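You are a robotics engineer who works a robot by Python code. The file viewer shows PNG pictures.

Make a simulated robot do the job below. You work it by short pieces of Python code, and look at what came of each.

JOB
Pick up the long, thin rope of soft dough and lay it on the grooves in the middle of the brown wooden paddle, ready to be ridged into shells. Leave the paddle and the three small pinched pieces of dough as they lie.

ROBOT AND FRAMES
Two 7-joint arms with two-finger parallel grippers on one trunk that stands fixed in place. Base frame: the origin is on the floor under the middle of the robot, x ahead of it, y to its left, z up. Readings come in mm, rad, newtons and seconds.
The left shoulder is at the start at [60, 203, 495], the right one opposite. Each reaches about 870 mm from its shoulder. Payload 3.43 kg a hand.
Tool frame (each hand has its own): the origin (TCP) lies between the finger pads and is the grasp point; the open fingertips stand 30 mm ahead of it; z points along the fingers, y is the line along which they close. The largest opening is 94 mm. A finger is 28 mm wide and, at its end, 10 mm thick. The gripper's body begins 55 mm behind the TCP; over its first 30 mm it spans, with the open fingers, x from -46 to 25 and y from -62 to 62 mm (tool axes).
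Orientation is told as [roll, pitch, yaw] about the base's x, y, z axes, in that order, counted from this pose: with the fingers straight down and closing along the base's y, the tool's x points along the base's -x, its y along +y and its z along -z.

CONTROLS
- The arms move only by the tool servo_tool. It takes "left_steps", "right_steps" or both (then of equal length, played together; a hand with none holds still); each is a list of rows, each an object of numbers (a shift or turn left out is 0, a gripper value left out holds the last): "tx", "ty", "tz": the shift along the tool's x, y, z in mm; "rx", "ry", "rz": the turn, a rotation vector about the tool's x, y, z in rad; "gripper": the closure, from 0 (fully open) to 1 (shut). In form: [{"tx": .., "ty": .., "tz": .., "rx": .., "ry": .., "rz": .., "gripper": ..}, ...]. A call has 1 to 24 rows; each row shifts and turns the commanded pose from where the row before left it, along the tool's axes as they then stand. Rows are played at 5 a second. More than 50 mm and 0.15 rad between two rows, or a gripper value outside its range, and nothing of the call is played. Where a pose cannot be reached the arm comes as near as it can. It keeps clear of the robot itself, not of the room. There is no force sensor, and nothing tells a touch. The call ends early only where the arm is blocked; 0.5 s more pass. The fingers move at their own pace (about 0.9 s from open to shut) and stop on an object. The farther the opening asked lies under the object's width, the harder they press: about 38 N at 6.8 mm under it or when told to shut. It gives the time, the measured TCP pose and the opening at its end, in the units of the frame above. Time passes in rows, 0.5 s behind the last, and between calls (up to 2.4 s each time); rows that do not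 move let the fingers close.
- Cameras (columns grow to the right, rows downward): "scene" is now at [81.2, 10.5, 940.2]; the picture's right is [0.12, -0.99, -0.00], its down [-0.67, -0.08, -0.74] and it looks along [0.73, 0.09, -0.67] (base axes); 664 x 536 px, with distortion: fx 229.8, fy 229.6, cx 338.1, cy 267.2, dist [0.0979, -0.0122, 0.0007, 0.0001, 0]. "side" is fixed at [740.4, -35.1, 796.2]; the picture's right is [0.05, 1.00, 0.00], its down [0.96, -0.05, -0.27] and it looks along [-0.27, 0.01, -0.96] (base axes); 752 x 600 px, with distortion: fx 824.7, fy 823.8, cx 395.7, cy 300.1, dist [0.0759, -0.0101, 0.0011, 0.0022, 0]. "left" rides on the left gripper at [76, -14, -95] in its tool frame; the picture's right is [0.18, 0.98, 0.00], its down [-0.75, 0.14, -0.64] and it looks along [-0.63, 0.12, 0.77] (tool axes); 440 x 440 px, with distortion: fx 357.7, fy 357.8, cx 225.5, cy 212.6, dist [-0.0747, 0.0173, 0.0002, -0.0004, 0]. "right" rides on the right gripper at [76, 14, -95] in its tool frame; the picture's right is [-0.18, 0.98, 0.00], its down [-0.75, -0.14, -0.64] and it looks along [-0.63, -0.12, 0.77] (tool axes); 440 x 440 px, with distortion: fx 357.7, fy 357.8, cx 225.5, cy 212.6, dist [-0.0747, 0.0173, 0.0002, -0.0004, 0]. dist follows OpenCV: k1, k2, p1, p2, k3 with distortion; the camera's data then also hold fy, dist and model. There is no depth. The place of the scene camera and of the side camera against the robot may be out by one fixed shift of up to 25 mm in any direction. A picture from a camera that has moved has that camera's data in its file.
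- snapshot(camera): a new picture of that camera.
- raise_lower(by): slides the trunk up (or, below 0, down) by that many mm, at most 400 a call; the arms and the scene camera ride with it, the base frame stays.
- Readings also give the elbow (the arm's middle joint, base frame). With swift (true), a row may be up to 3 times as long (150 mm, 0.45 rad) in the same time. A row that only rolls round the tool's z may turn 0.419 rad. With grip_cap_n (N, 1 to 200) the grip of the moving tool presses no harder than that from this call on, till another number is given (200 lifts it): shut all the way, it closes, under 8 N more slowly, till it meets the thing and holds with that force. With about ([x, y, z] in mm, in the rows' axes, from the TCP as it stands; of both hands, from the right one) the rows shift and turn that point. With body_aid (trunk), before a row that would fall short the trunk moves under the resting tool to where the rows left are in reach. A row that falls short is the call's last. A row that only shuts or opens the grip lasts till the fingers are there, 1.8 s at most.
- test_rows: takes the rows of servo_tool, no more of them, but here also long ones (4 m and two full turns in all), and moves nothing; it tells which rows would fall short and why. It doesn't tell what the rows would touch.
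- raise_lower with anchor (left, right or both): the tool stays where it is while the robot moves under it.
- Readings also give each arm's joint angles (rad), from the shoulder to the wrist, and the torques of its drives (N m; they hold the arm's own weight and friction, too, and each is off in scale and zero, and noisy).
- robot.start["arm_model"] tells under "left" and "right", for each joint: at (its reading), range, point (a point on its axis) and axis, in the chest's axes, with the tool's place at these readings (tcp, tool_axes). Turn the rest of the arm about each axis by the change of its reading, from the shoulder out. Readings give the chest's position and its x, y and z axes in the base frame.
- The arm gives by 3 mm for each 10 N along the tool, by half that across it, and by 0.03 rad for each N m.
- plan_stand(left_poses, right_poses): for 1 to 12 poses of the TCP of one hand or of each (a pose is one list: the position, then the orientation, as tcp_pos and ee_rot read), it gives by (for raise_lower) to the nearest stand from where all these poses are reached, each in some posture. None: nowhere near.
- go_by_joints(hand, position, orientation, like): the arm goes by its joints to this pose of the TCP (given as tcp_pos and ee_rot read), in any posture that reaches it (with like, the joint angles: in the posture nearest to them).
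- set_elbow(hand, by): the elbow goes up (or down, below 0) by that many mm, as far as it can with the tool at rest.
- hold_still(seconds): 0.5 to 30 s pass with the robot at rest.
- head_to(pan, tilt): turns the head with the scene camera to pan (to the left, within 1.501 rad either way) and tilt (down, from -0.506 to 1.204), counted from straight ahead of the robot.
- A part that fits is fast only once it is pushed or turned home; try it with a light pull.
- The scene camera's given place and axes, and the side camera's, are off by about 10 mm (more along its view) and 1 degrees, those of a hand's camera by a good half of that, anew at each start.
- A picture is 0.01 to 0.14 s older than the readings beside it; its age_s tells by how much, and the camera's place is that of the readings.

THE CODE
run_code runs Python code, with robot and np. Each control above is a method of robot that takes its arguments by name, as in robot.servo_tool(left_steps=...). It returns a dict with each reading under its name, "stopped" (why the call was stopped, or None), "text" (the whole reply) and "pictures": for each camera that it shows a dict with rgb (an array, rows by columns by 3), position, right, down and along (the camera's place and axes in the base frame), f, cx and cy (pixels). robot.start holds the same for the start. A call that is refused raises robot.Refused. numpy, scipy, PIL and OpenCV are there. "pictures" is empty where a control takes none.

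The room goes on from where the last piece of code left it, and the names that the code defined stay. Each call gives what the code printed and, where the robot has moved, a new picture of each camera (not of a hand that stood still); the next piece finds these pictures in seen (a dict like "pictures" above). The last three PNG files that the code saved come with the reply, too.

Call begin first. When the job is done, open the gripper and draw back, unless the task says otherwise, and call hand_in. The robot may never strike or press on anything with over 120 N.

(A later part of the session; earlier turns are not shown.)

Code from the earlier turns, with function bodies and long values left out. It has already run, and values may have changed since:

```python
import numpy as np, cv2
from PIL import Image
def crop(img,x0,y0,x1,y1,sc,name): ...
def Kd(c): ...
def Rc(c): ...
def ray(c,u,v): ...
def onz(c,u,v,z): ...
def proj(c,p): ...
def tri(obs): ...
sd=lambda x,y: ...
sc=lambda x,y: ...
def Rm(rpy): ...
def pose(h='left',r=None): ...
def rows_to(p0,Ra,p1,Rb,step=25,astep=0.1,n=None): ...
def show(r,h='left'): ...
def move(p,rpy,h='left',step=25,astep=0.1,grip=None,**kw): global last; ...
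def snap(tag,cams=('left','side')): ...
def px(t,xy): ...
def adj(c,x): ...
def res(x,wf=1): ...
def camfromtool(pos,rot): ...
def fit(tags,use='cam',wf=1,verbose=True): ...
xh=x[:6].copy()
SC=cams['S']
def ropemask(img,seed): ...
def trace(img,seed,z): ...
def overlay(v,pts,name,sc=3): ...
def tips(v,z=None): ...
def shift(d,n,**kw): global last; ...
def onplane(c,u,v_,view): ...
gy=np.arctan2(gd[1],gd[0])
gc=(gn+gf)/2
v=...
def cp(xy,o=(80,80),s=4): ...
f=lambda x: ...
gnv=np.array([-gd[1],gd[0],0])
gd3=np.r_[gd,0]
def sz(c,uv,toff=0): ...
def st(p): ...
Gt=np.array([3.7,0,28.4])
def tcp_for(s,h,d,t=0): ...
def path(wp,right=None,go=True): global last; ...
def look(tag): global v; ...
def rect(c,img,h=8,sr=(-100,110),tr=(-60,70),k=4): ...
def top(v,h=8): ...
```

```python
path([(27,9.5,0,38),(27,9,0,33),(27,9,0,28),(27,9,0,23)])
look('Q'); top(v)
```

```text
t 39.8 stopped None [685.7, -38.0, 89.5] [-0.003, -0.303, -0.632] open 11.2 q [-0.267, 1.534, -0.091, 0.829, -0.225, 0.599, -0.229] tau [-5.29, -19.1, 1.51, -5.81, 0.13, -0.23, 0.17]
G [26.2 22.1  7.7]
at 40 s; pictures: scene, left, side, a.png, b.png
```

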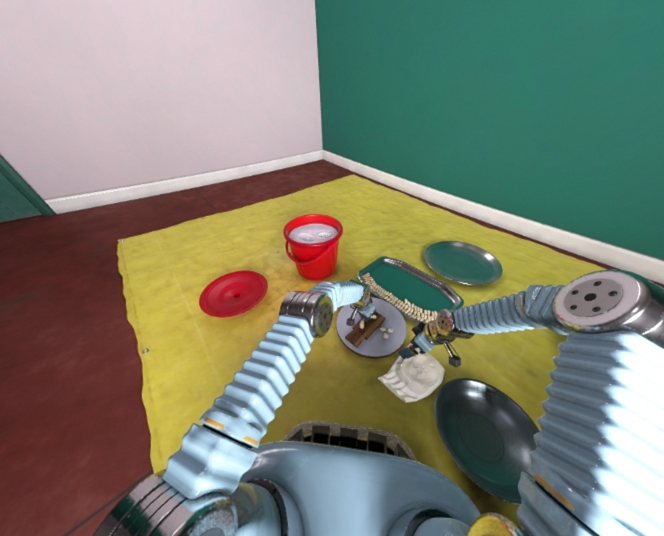

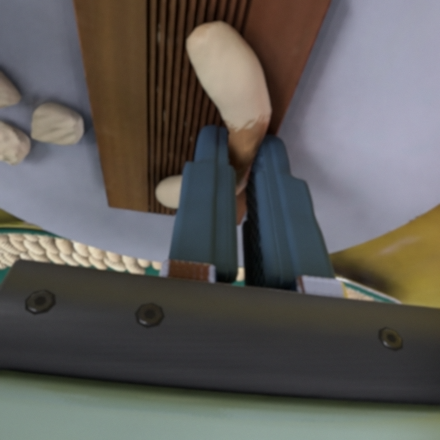

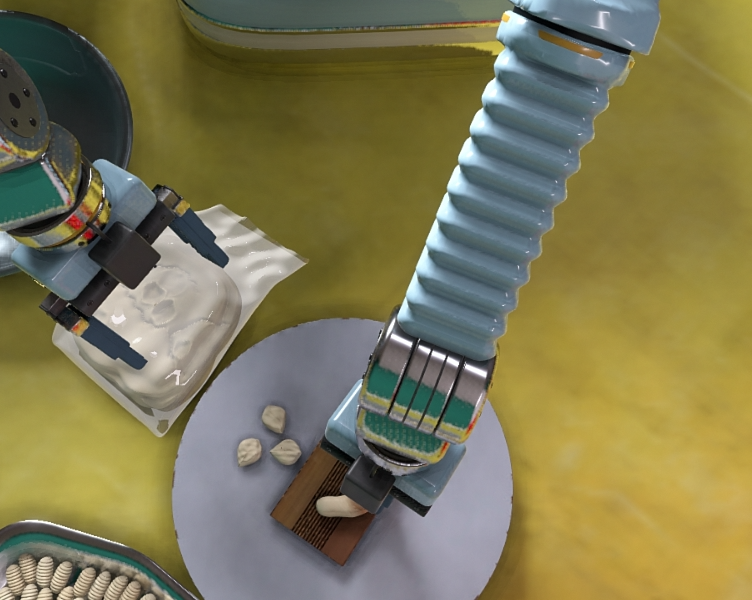

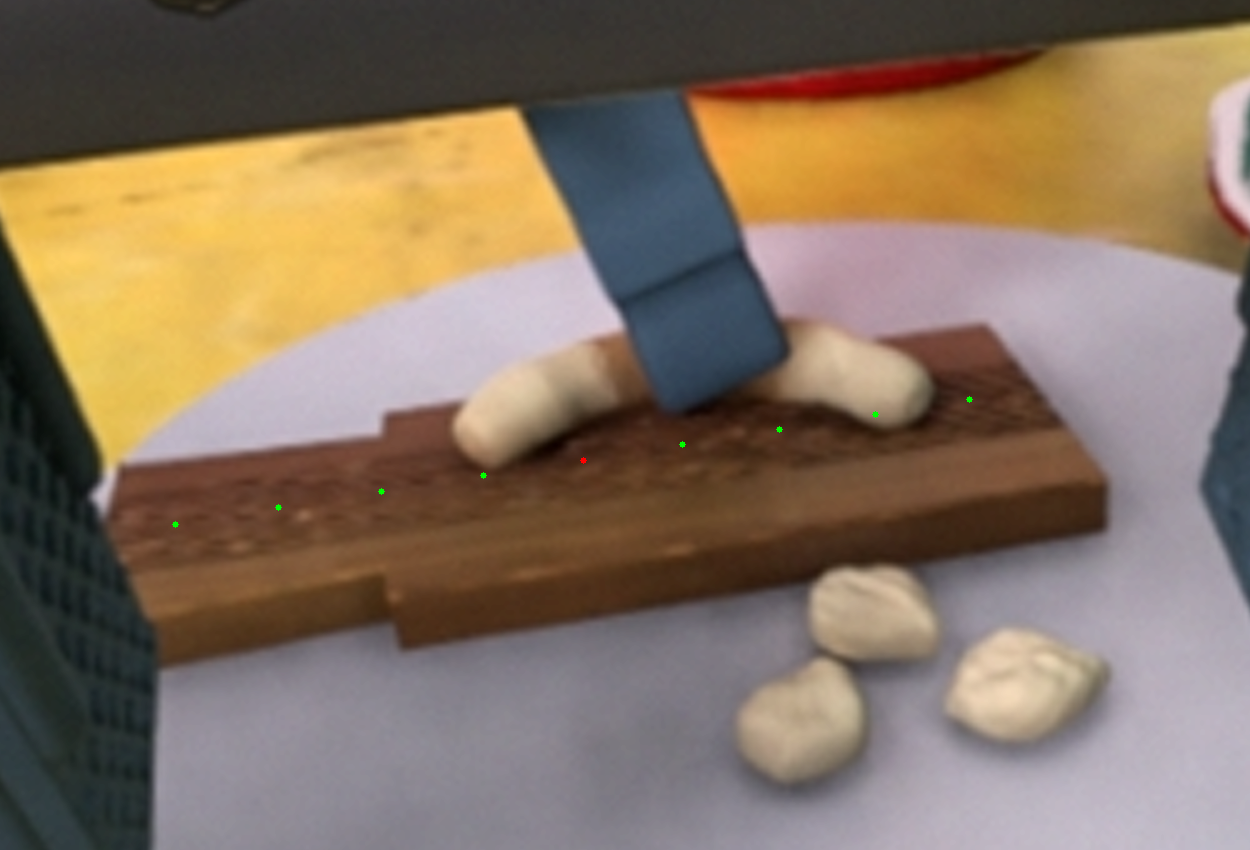

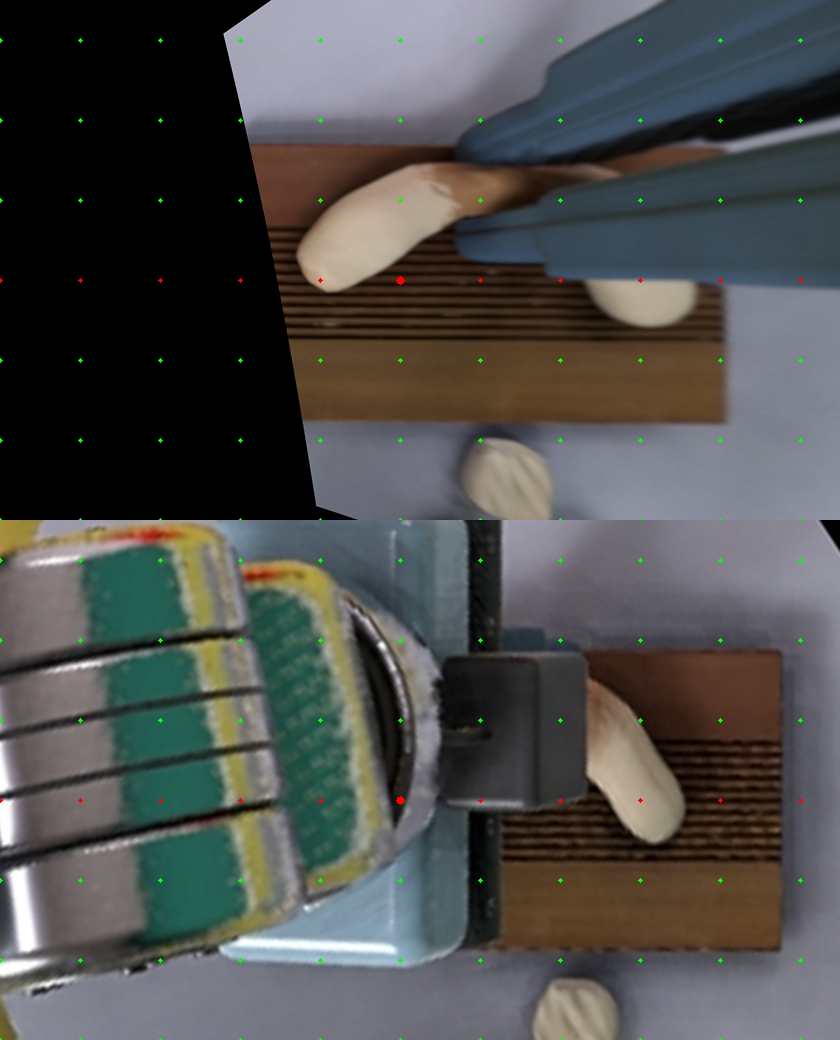

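```python
path([(24,8.5,0,17),(21.5,8.5,0,12),(19,8.5,0,7)])
look('R'); top(v)
```

```text
t 40.9 stopped None [672.1, -44.5, 89.6] [-0.003, -0.303, -0.632] open 11.2 q [-0.297, 1.496, -0.105, 0.932, -0.227, 0.539, -0.194] tau [-5.16, -18.67, 1.38, -6.87, 0.08, -0.15, 0.19]
G [19.1  8.9  7.8]
at 41 s; pictures: scene, left, side, a.png, b.png
```

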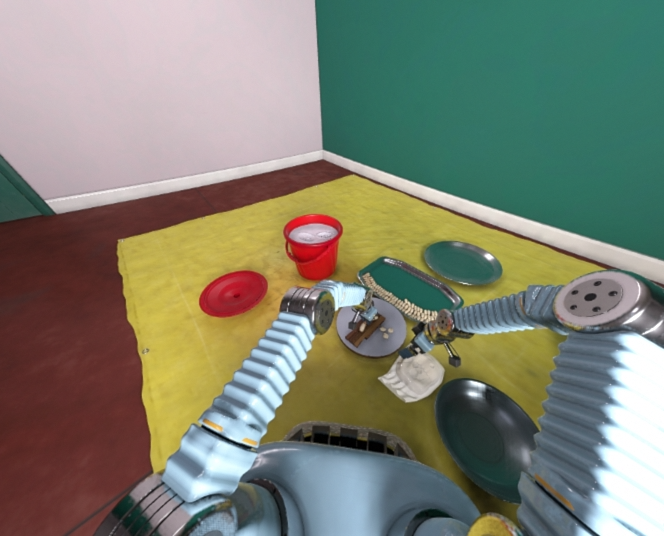

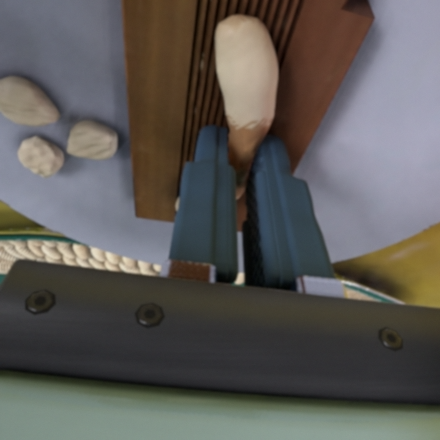

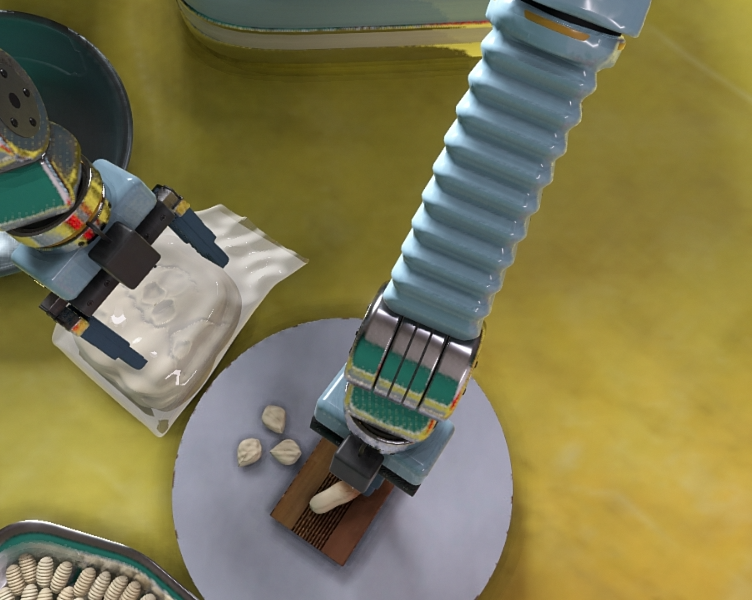

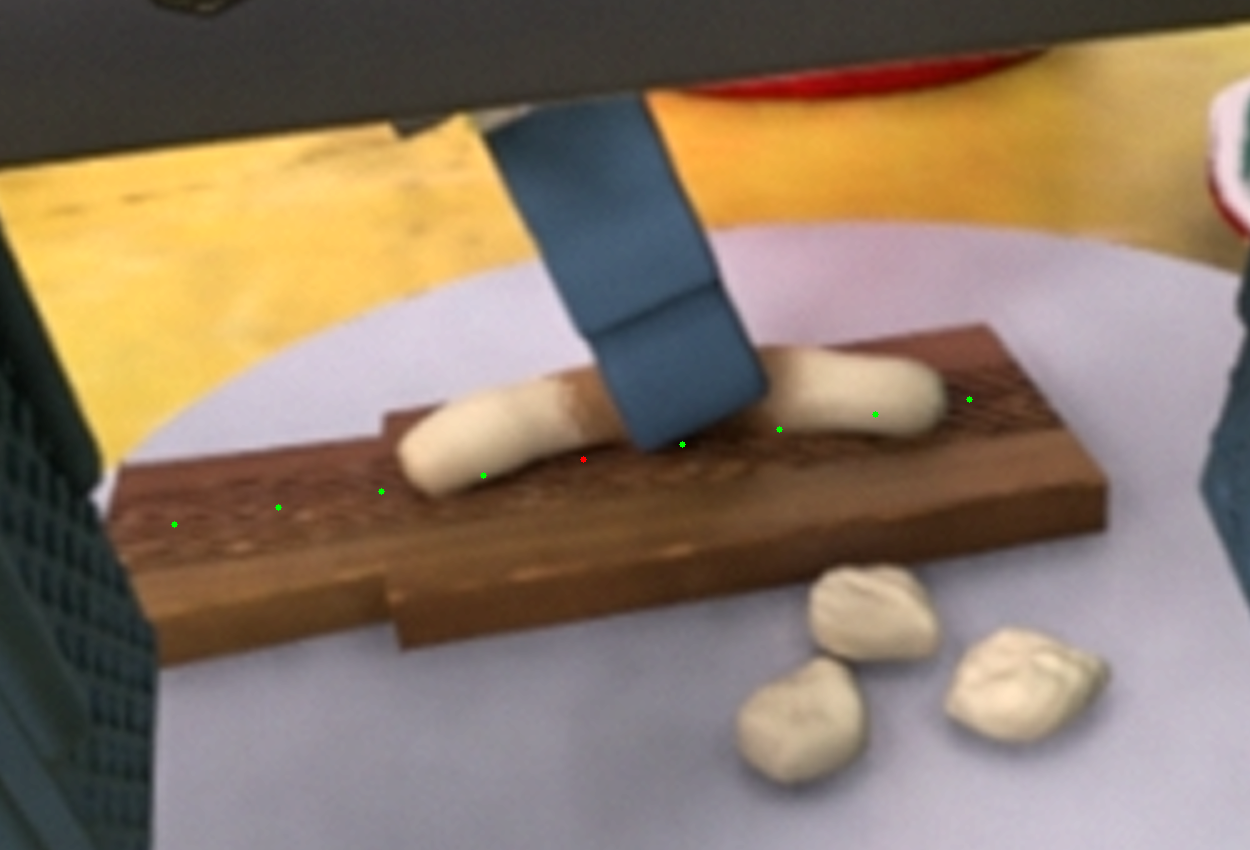

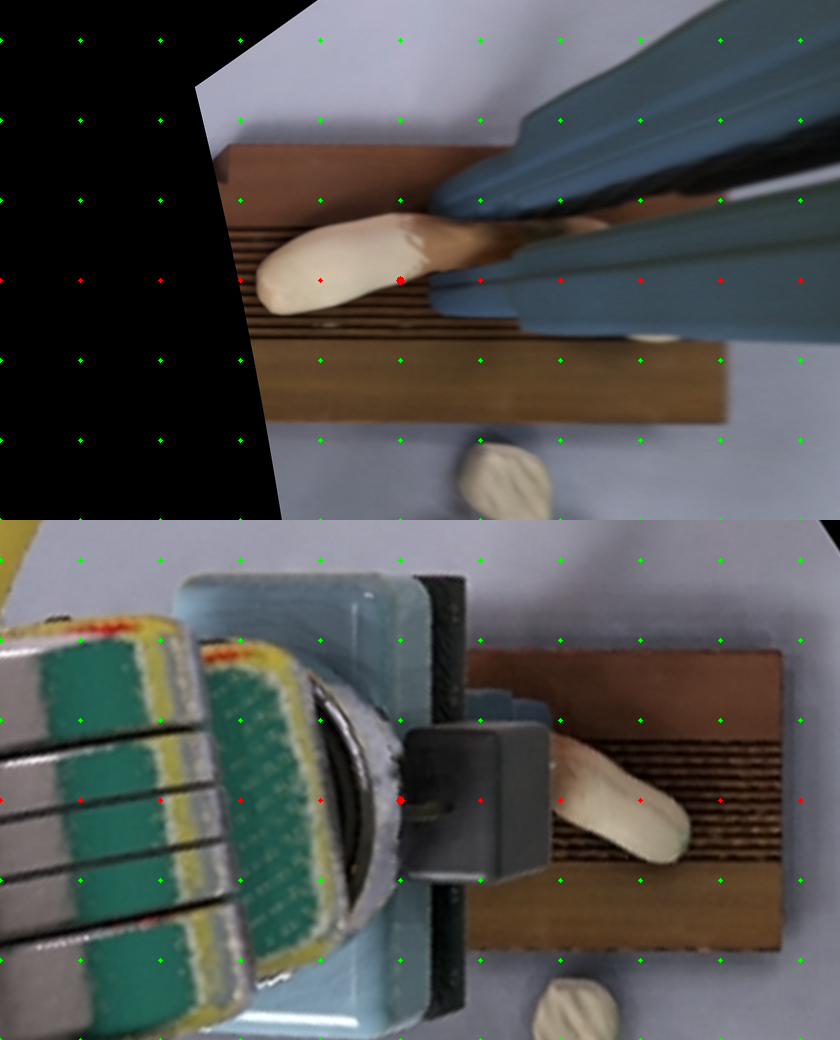

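```python
path([(15.5,8.5,0,5),(12,8.5,0,1.5),(8.5,8.5,0,-2)])
look('S'); top(v)
```

```text
t 41.9 stopped None [658.0, -48.2, 91.3] [0.006, -0.298, -0.635] open 11.2 q [-0.328, 1.461, -0.129, 1.028, -0.232, 0.489, -0.157] tau [-4.95, -19.31, 1.3, -6.58, 0.05, -0.21, 0.17]
G [ 9.7 -2.2  9.5]
at 42 s; pictures: scene, left, side, a.png, b.png
```

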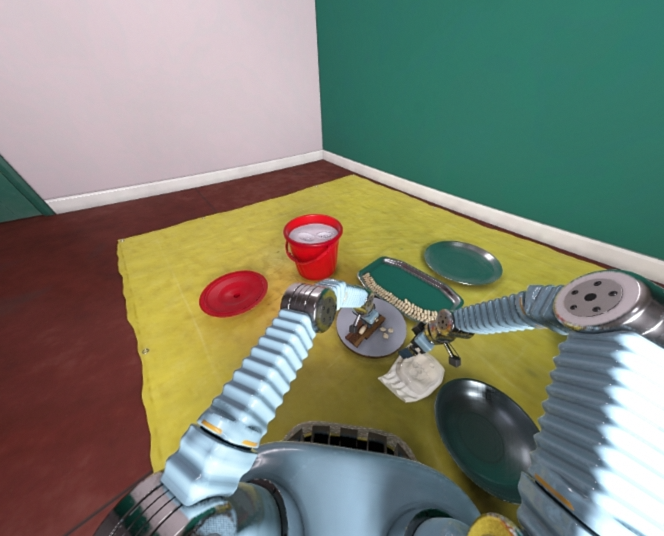

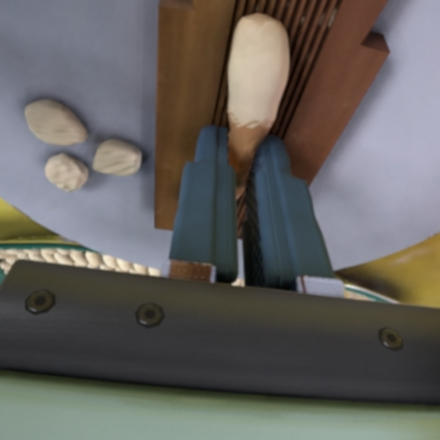

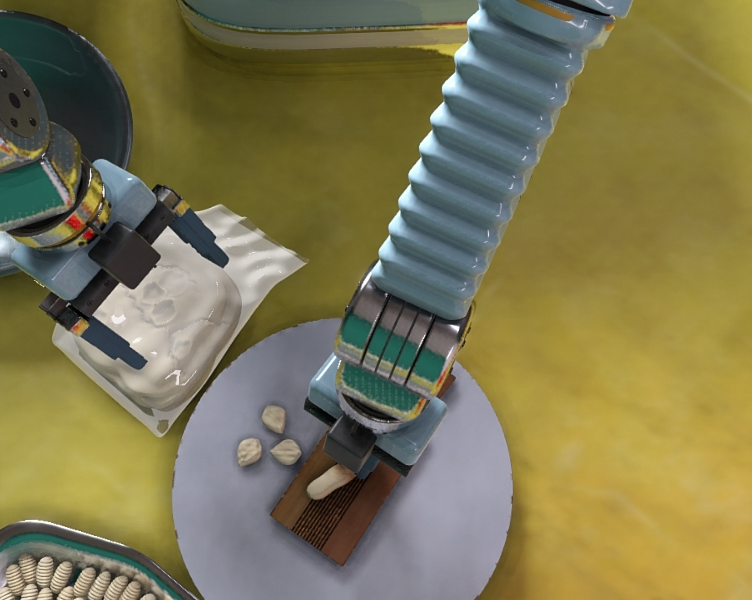

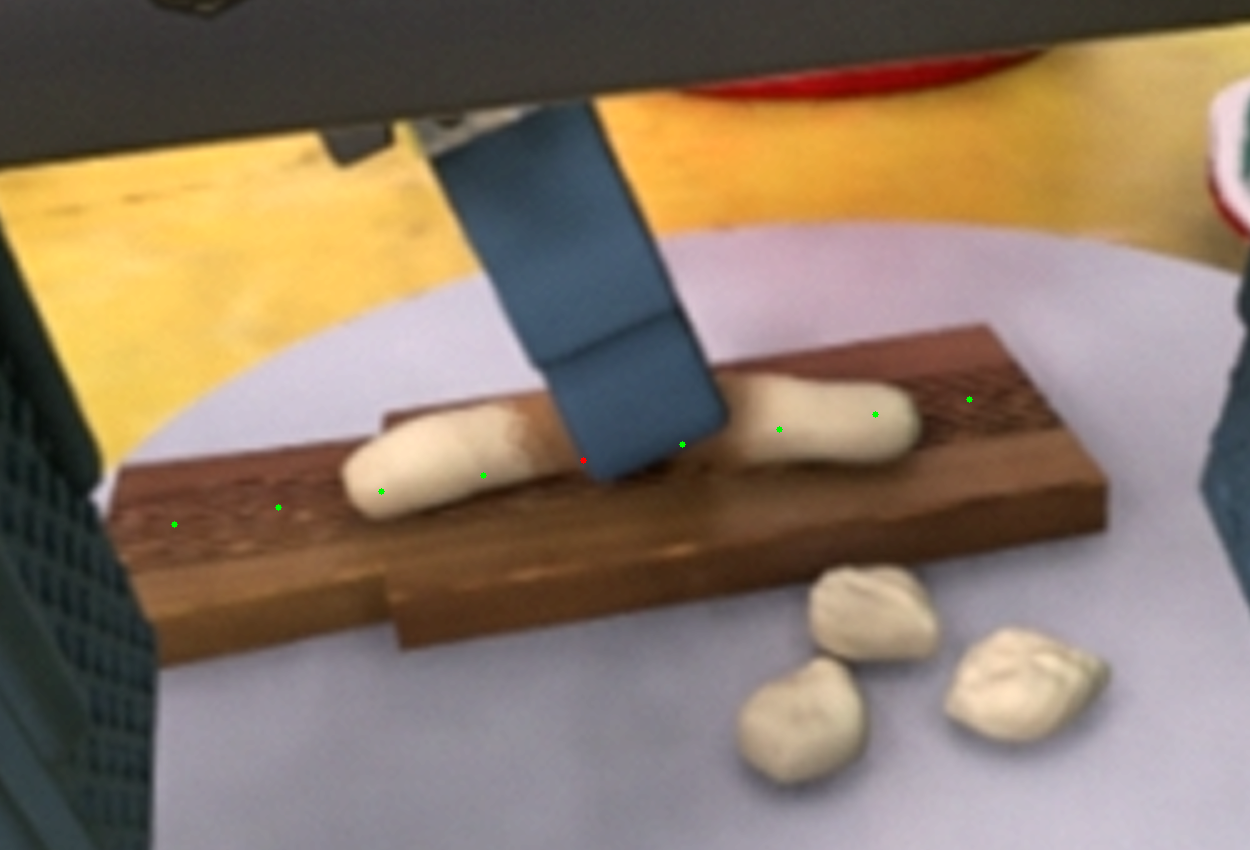

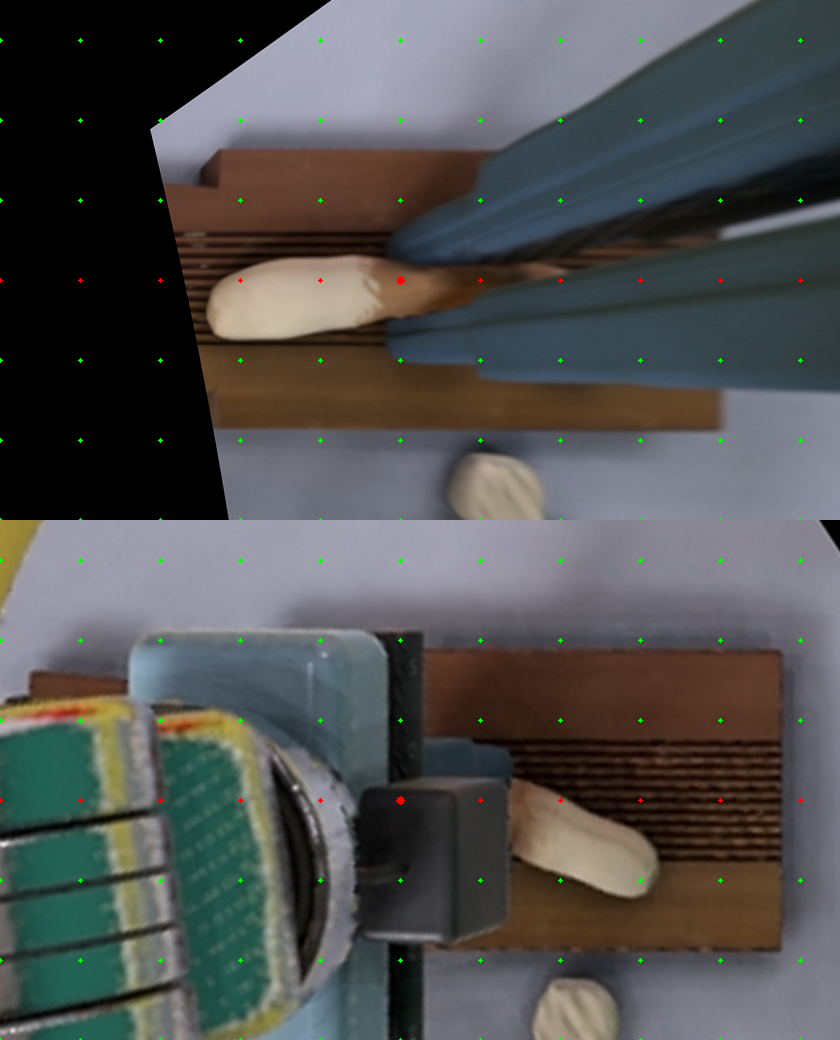

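```python
path([(7.5,8.5,0,0),(5,7.5,0,1.5)])
last=robot.servo_tool(left_steps=[{'gripper':0.82},{'gripper':0.76},{'gripper':0.68},{}]); show(last)
look('T0')
```

```text
t 42.6 stopped None [655.7, -42.5, 89.0] [0.0, -0.306, -0.625] open 11.5 q [-0.316, 1.45, -0.127, 1.052, -0.23, 0.464, -0.159] tau [-4.24, -18.9, 1.34, -5.27, -0.06, -0.11, 0.14]
G [4.7 0.9 7.2]
t 43.7 stopped None [656.3, -41.5, 88.9] [-0.005, -0.3, -0.626] open 30.3 q [-0.312, 1.45, -0.124, 1.045, -0.229, 0.475, -0.162] tau [-4.64, -19.35, 1.47, -6.26, 0.03, -0.29, 0.17]
at 44 s; pictures: scene, left, side, a.png, b.png
```

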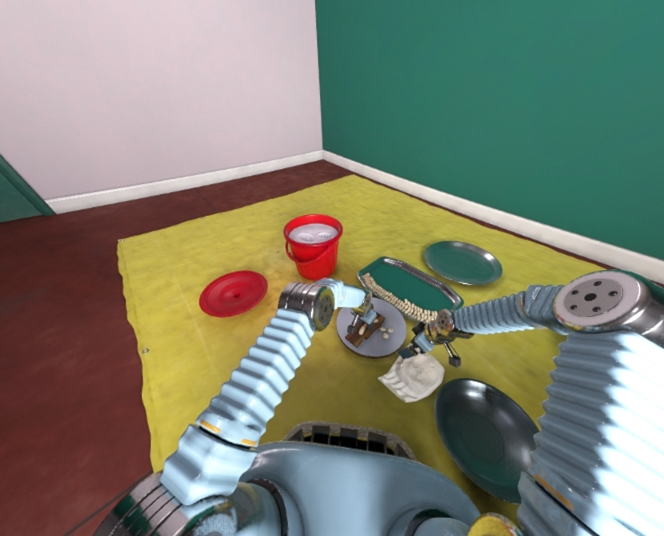

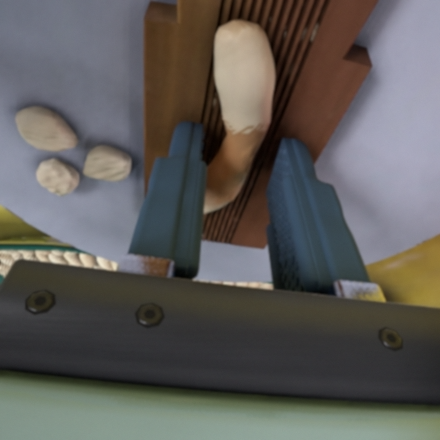

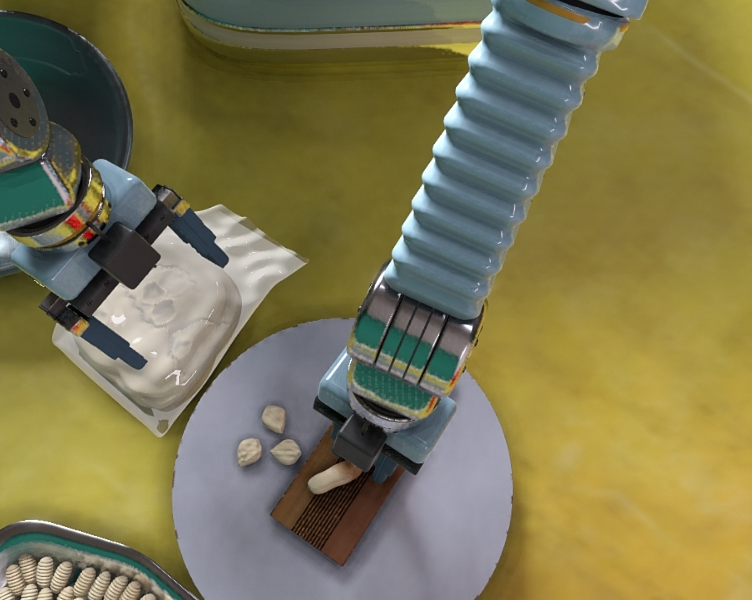

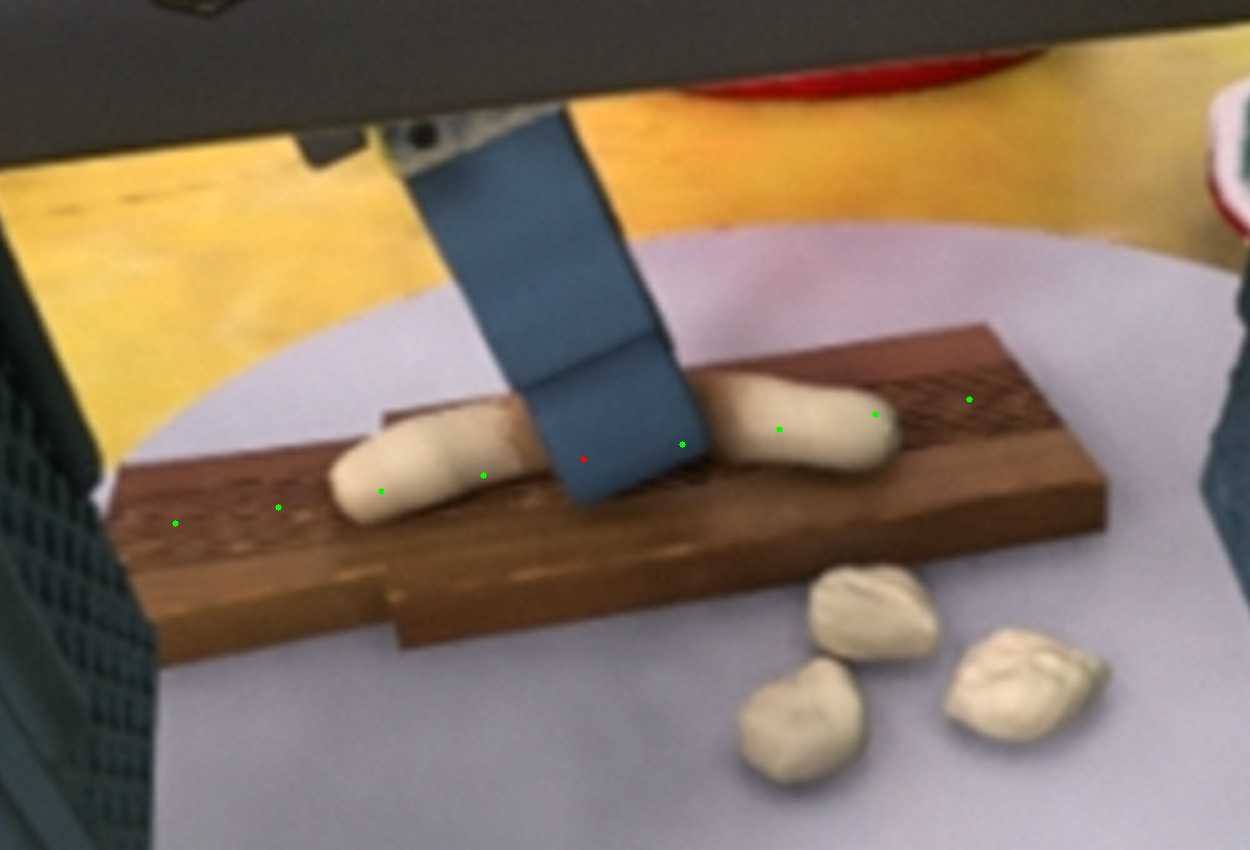

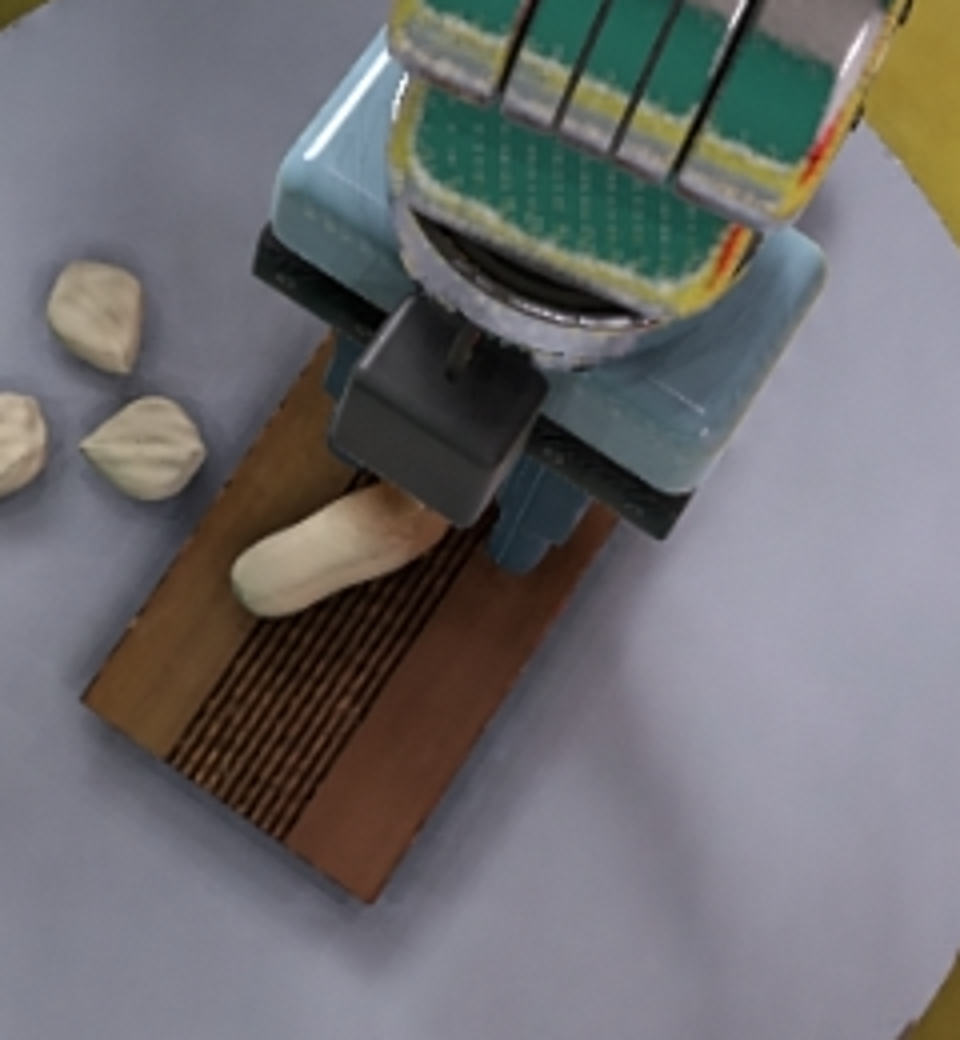

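```python
path([(5,15,0,1.5),(5,28,0,1.5),(0,45,0,1.5),(-25,60,0,5),(-65,65,0,10)])
look('T'); top(v)
```

```text
t 45.4 stopped None [605.4, 6.8, 147.6] [-0.001, -0.3, -0.633] open 30.3 q [-0.333, 1.154, -0.157, 1.501, -0.251, 0.312, -0.161] tau [-4.37, -17.3, 1.96, -5.75, 0.05, -0.27, 0.14]
G [-65.1  10.9  65.8]
at 45 s; pictures: scene, left, side, a.png, b.png
```

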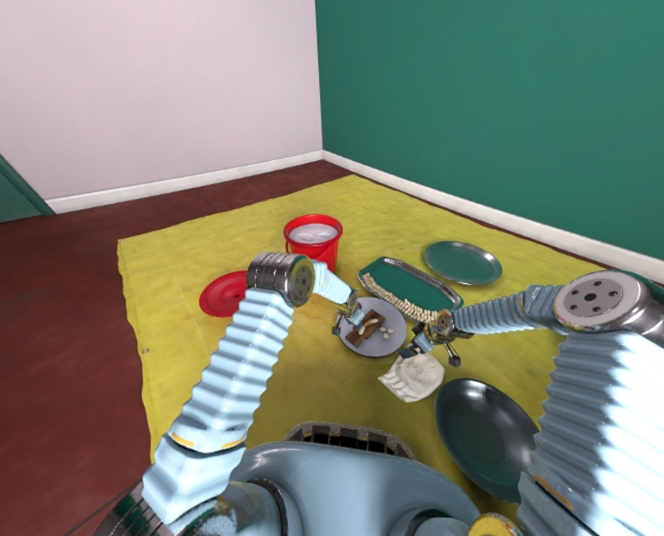

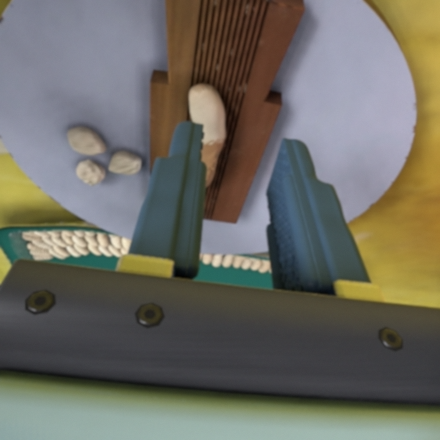

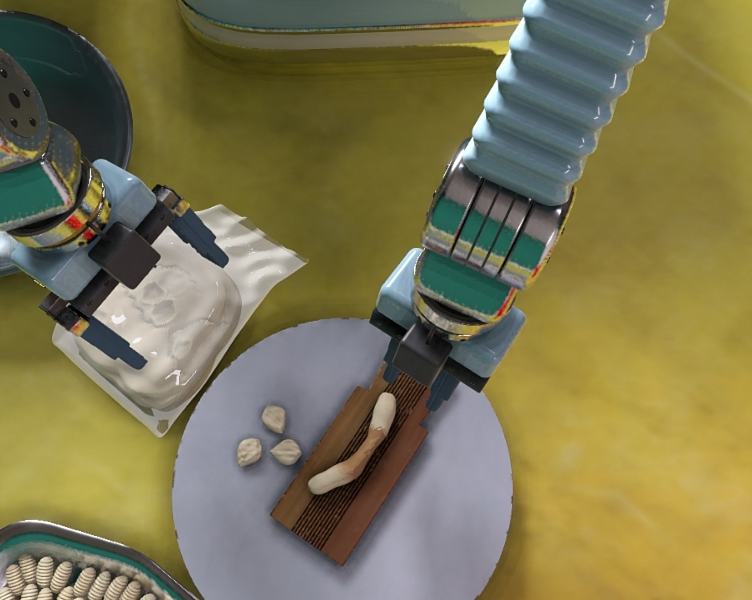

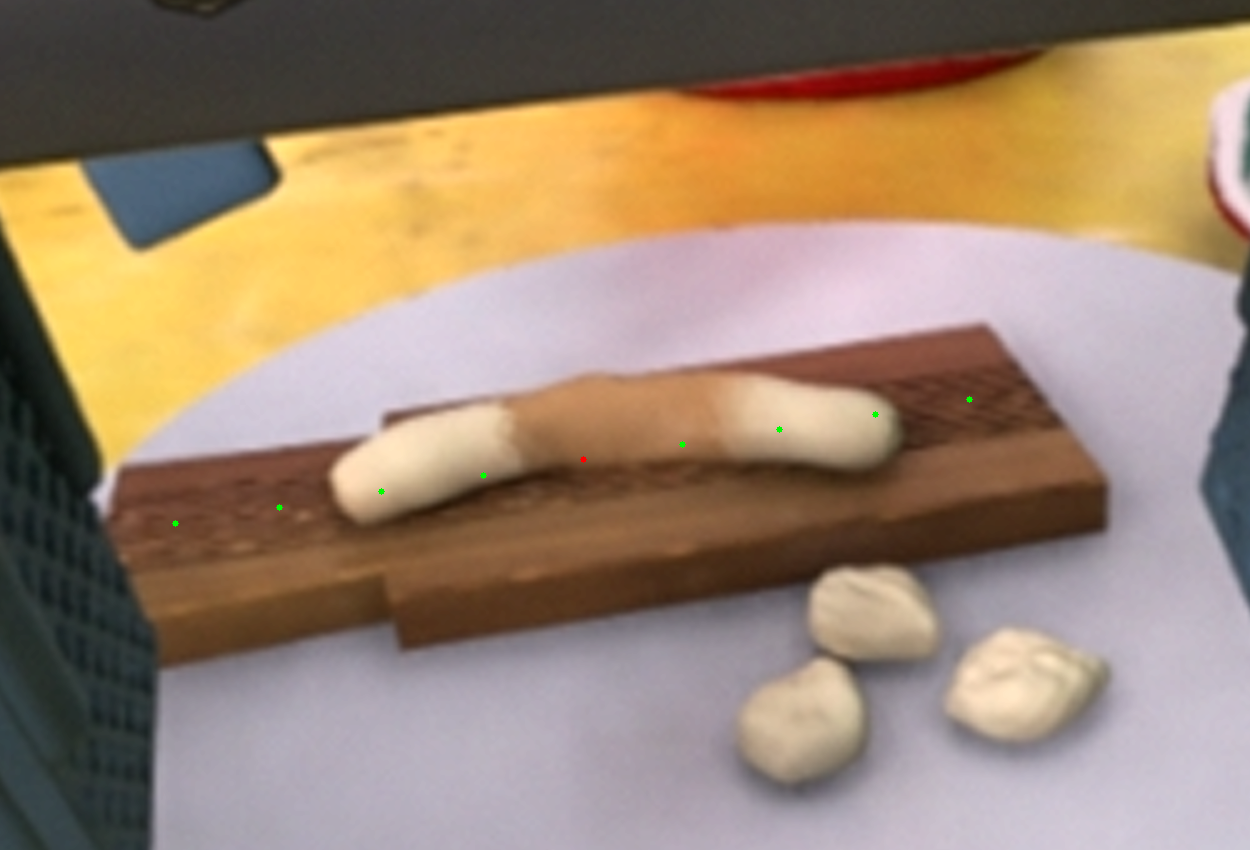

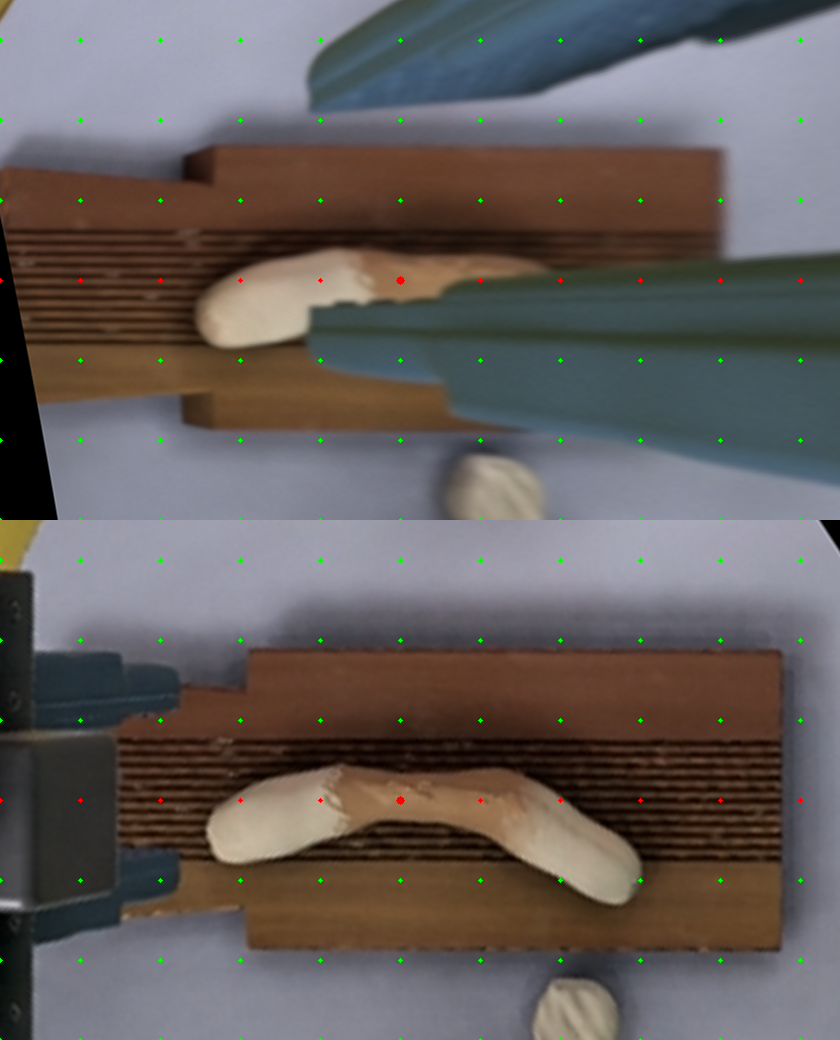

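```python
def tcp_for(s,h,d,t=0,psi=0):
    R=Rm([0,-0.3-d,gy+psi]); G=gc+s*gd3+t*gnv; G[2]=53.6+h
    return G-R@Gt,R
def face(s,t,psi,h,d=0.05,half=16):
    return (s-half*np.sin(psi),h,d,t+half*np.cos(psi),psi)
path([face(48,-28.5,-0.3,40),face(48,-28.5,-0.3,24)])
look('U'); top(v)
print([st(t) for t in tips(v)])
```

```text
t 47.1 stopped None [687.5, -80.1, 104.1] [0.003, -0.348, -0.932] open 30.3 q [-0.241, 1.587, 0.08, 0.695, -0.298, 0.696, -0.52] tau [-5.23, -19.38, 2.01, -7.12, 0.09, -0.37, 0.17]
G [ 53.5 -12.4  22.5]
[array([ 40.5, -25.2,  17.6]), array([50. ,  5.5, 17.7]), array([ 64.8, -32.7,  26.9]), array([74.2, -2.1, 26.9])]
at 47 s; pictures: scene, left, side, a.png, b.png
```

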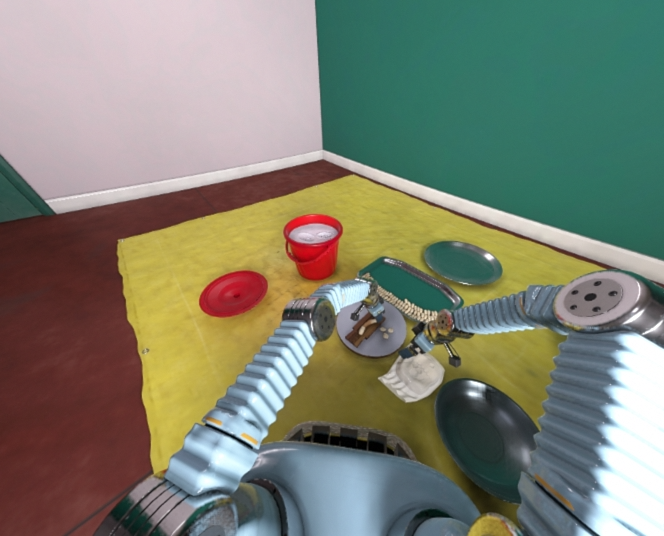

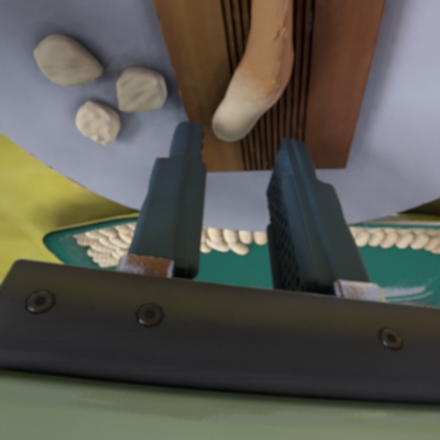

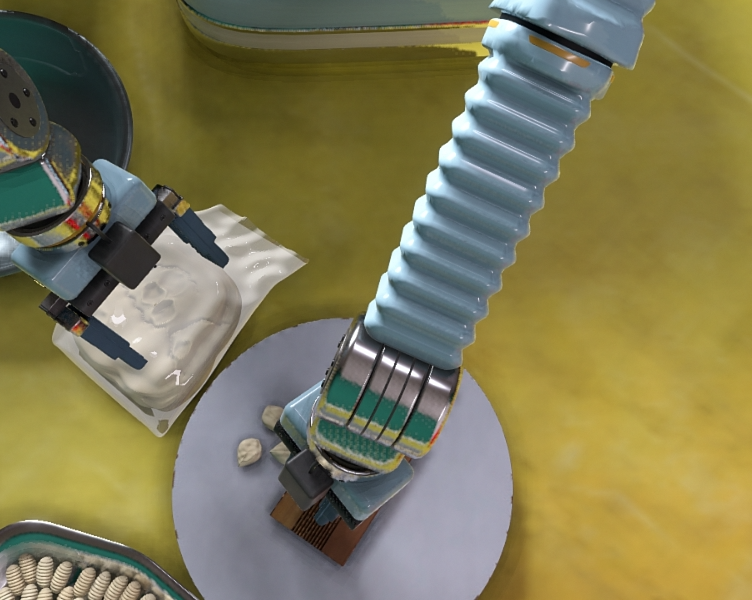

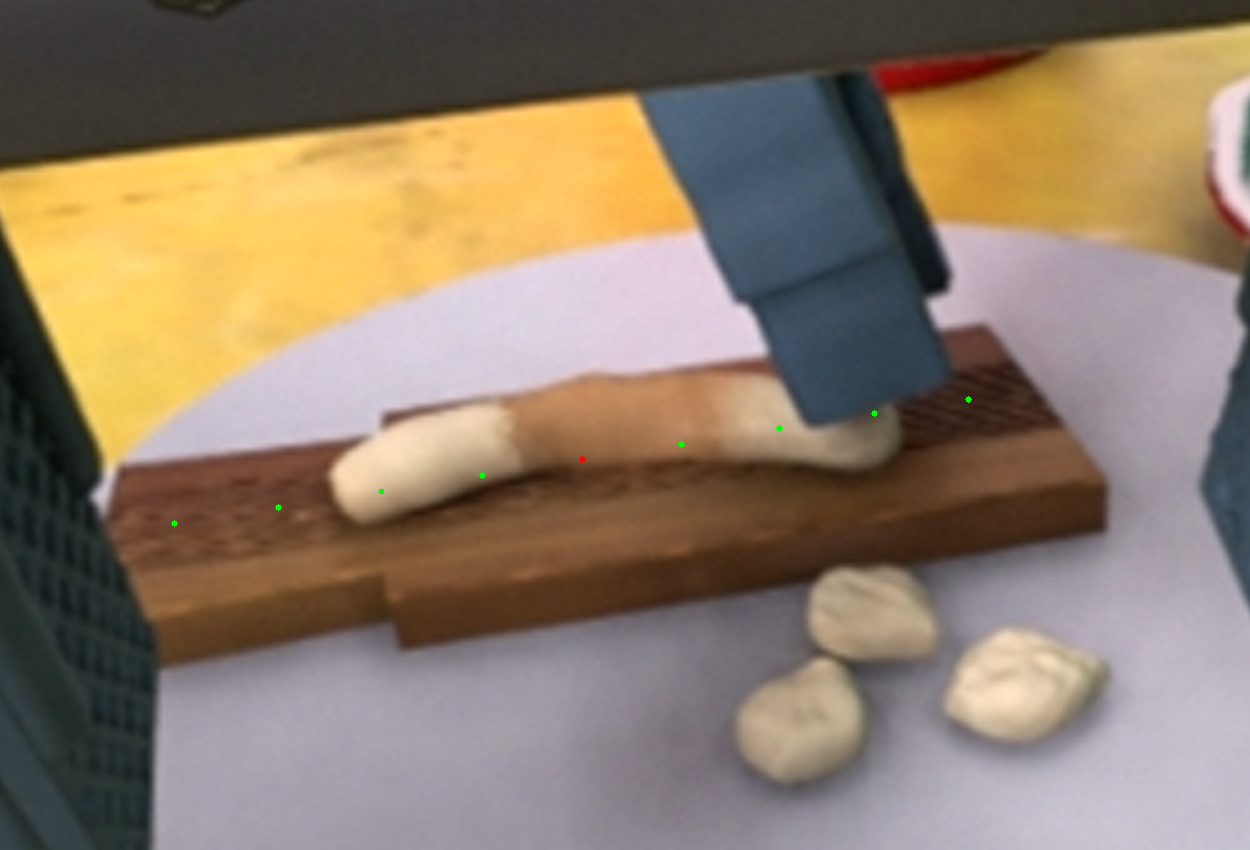

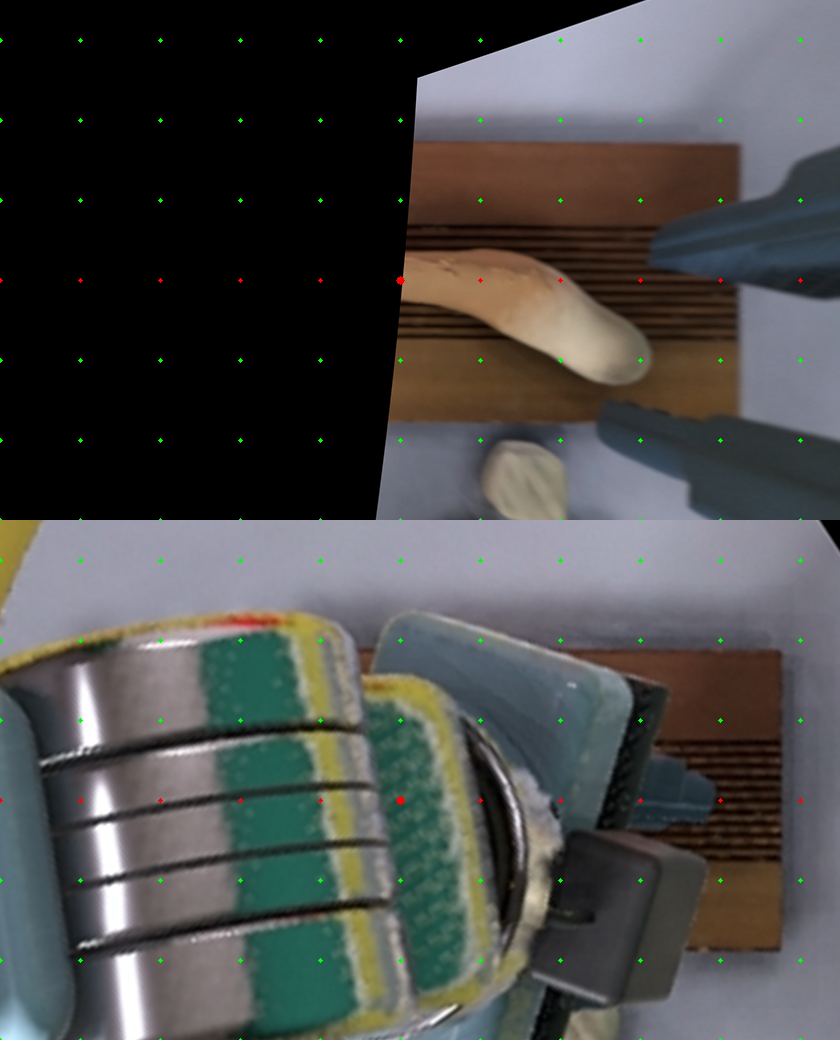

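```python
path([face(48,-29,-0.3,17),face(48,-29,-0.3,12),face(48,-29,-0.3,8.5),face(48,-29,-0.3,8.5)])
path([face(49,-25,-0.26,8),face(50,-21,-0.21,8),face(51,-17,-0.15,8),face(52,-13,-0.09,8)])
look('V'); top(v)
print([st(t) for t in tips(v)])
```

```text
t 48.1 stopped None [683.6, -82.1, 90.1] [0.003, -0.348, -0.932] open 30.3 q [-0.237, 1.616, 0.08, 0.674, -0.3, 0.684, -0.524] tau [-4.94, -19.91, 1.98, -6.47, 0.12, -0.44, 0.21]
G [ 51.6 -16.4   8.5]
t 49.2 stopped None [694.6, -69.2, 89.6] [-0.002, -0.355, -0.719] open 30.3 q [-0.258, 1.609, -0.003, 0.689, -0.278, 0.63, -0.3] tau [-5.24, -20.01, 1.38, -6.66, 0.05, -0.43, 0.2]
G [53.2  1.7  8.1]
[array([ 43.2, -13.6,   3.2]), array([46.1, 18.4,  3.1]), array([ 68.4, -15.8,  12.6]), array([71.3, 16.2, 12.5])]
at 49 s; pictures: scene, left, side, a.png, b.png
```

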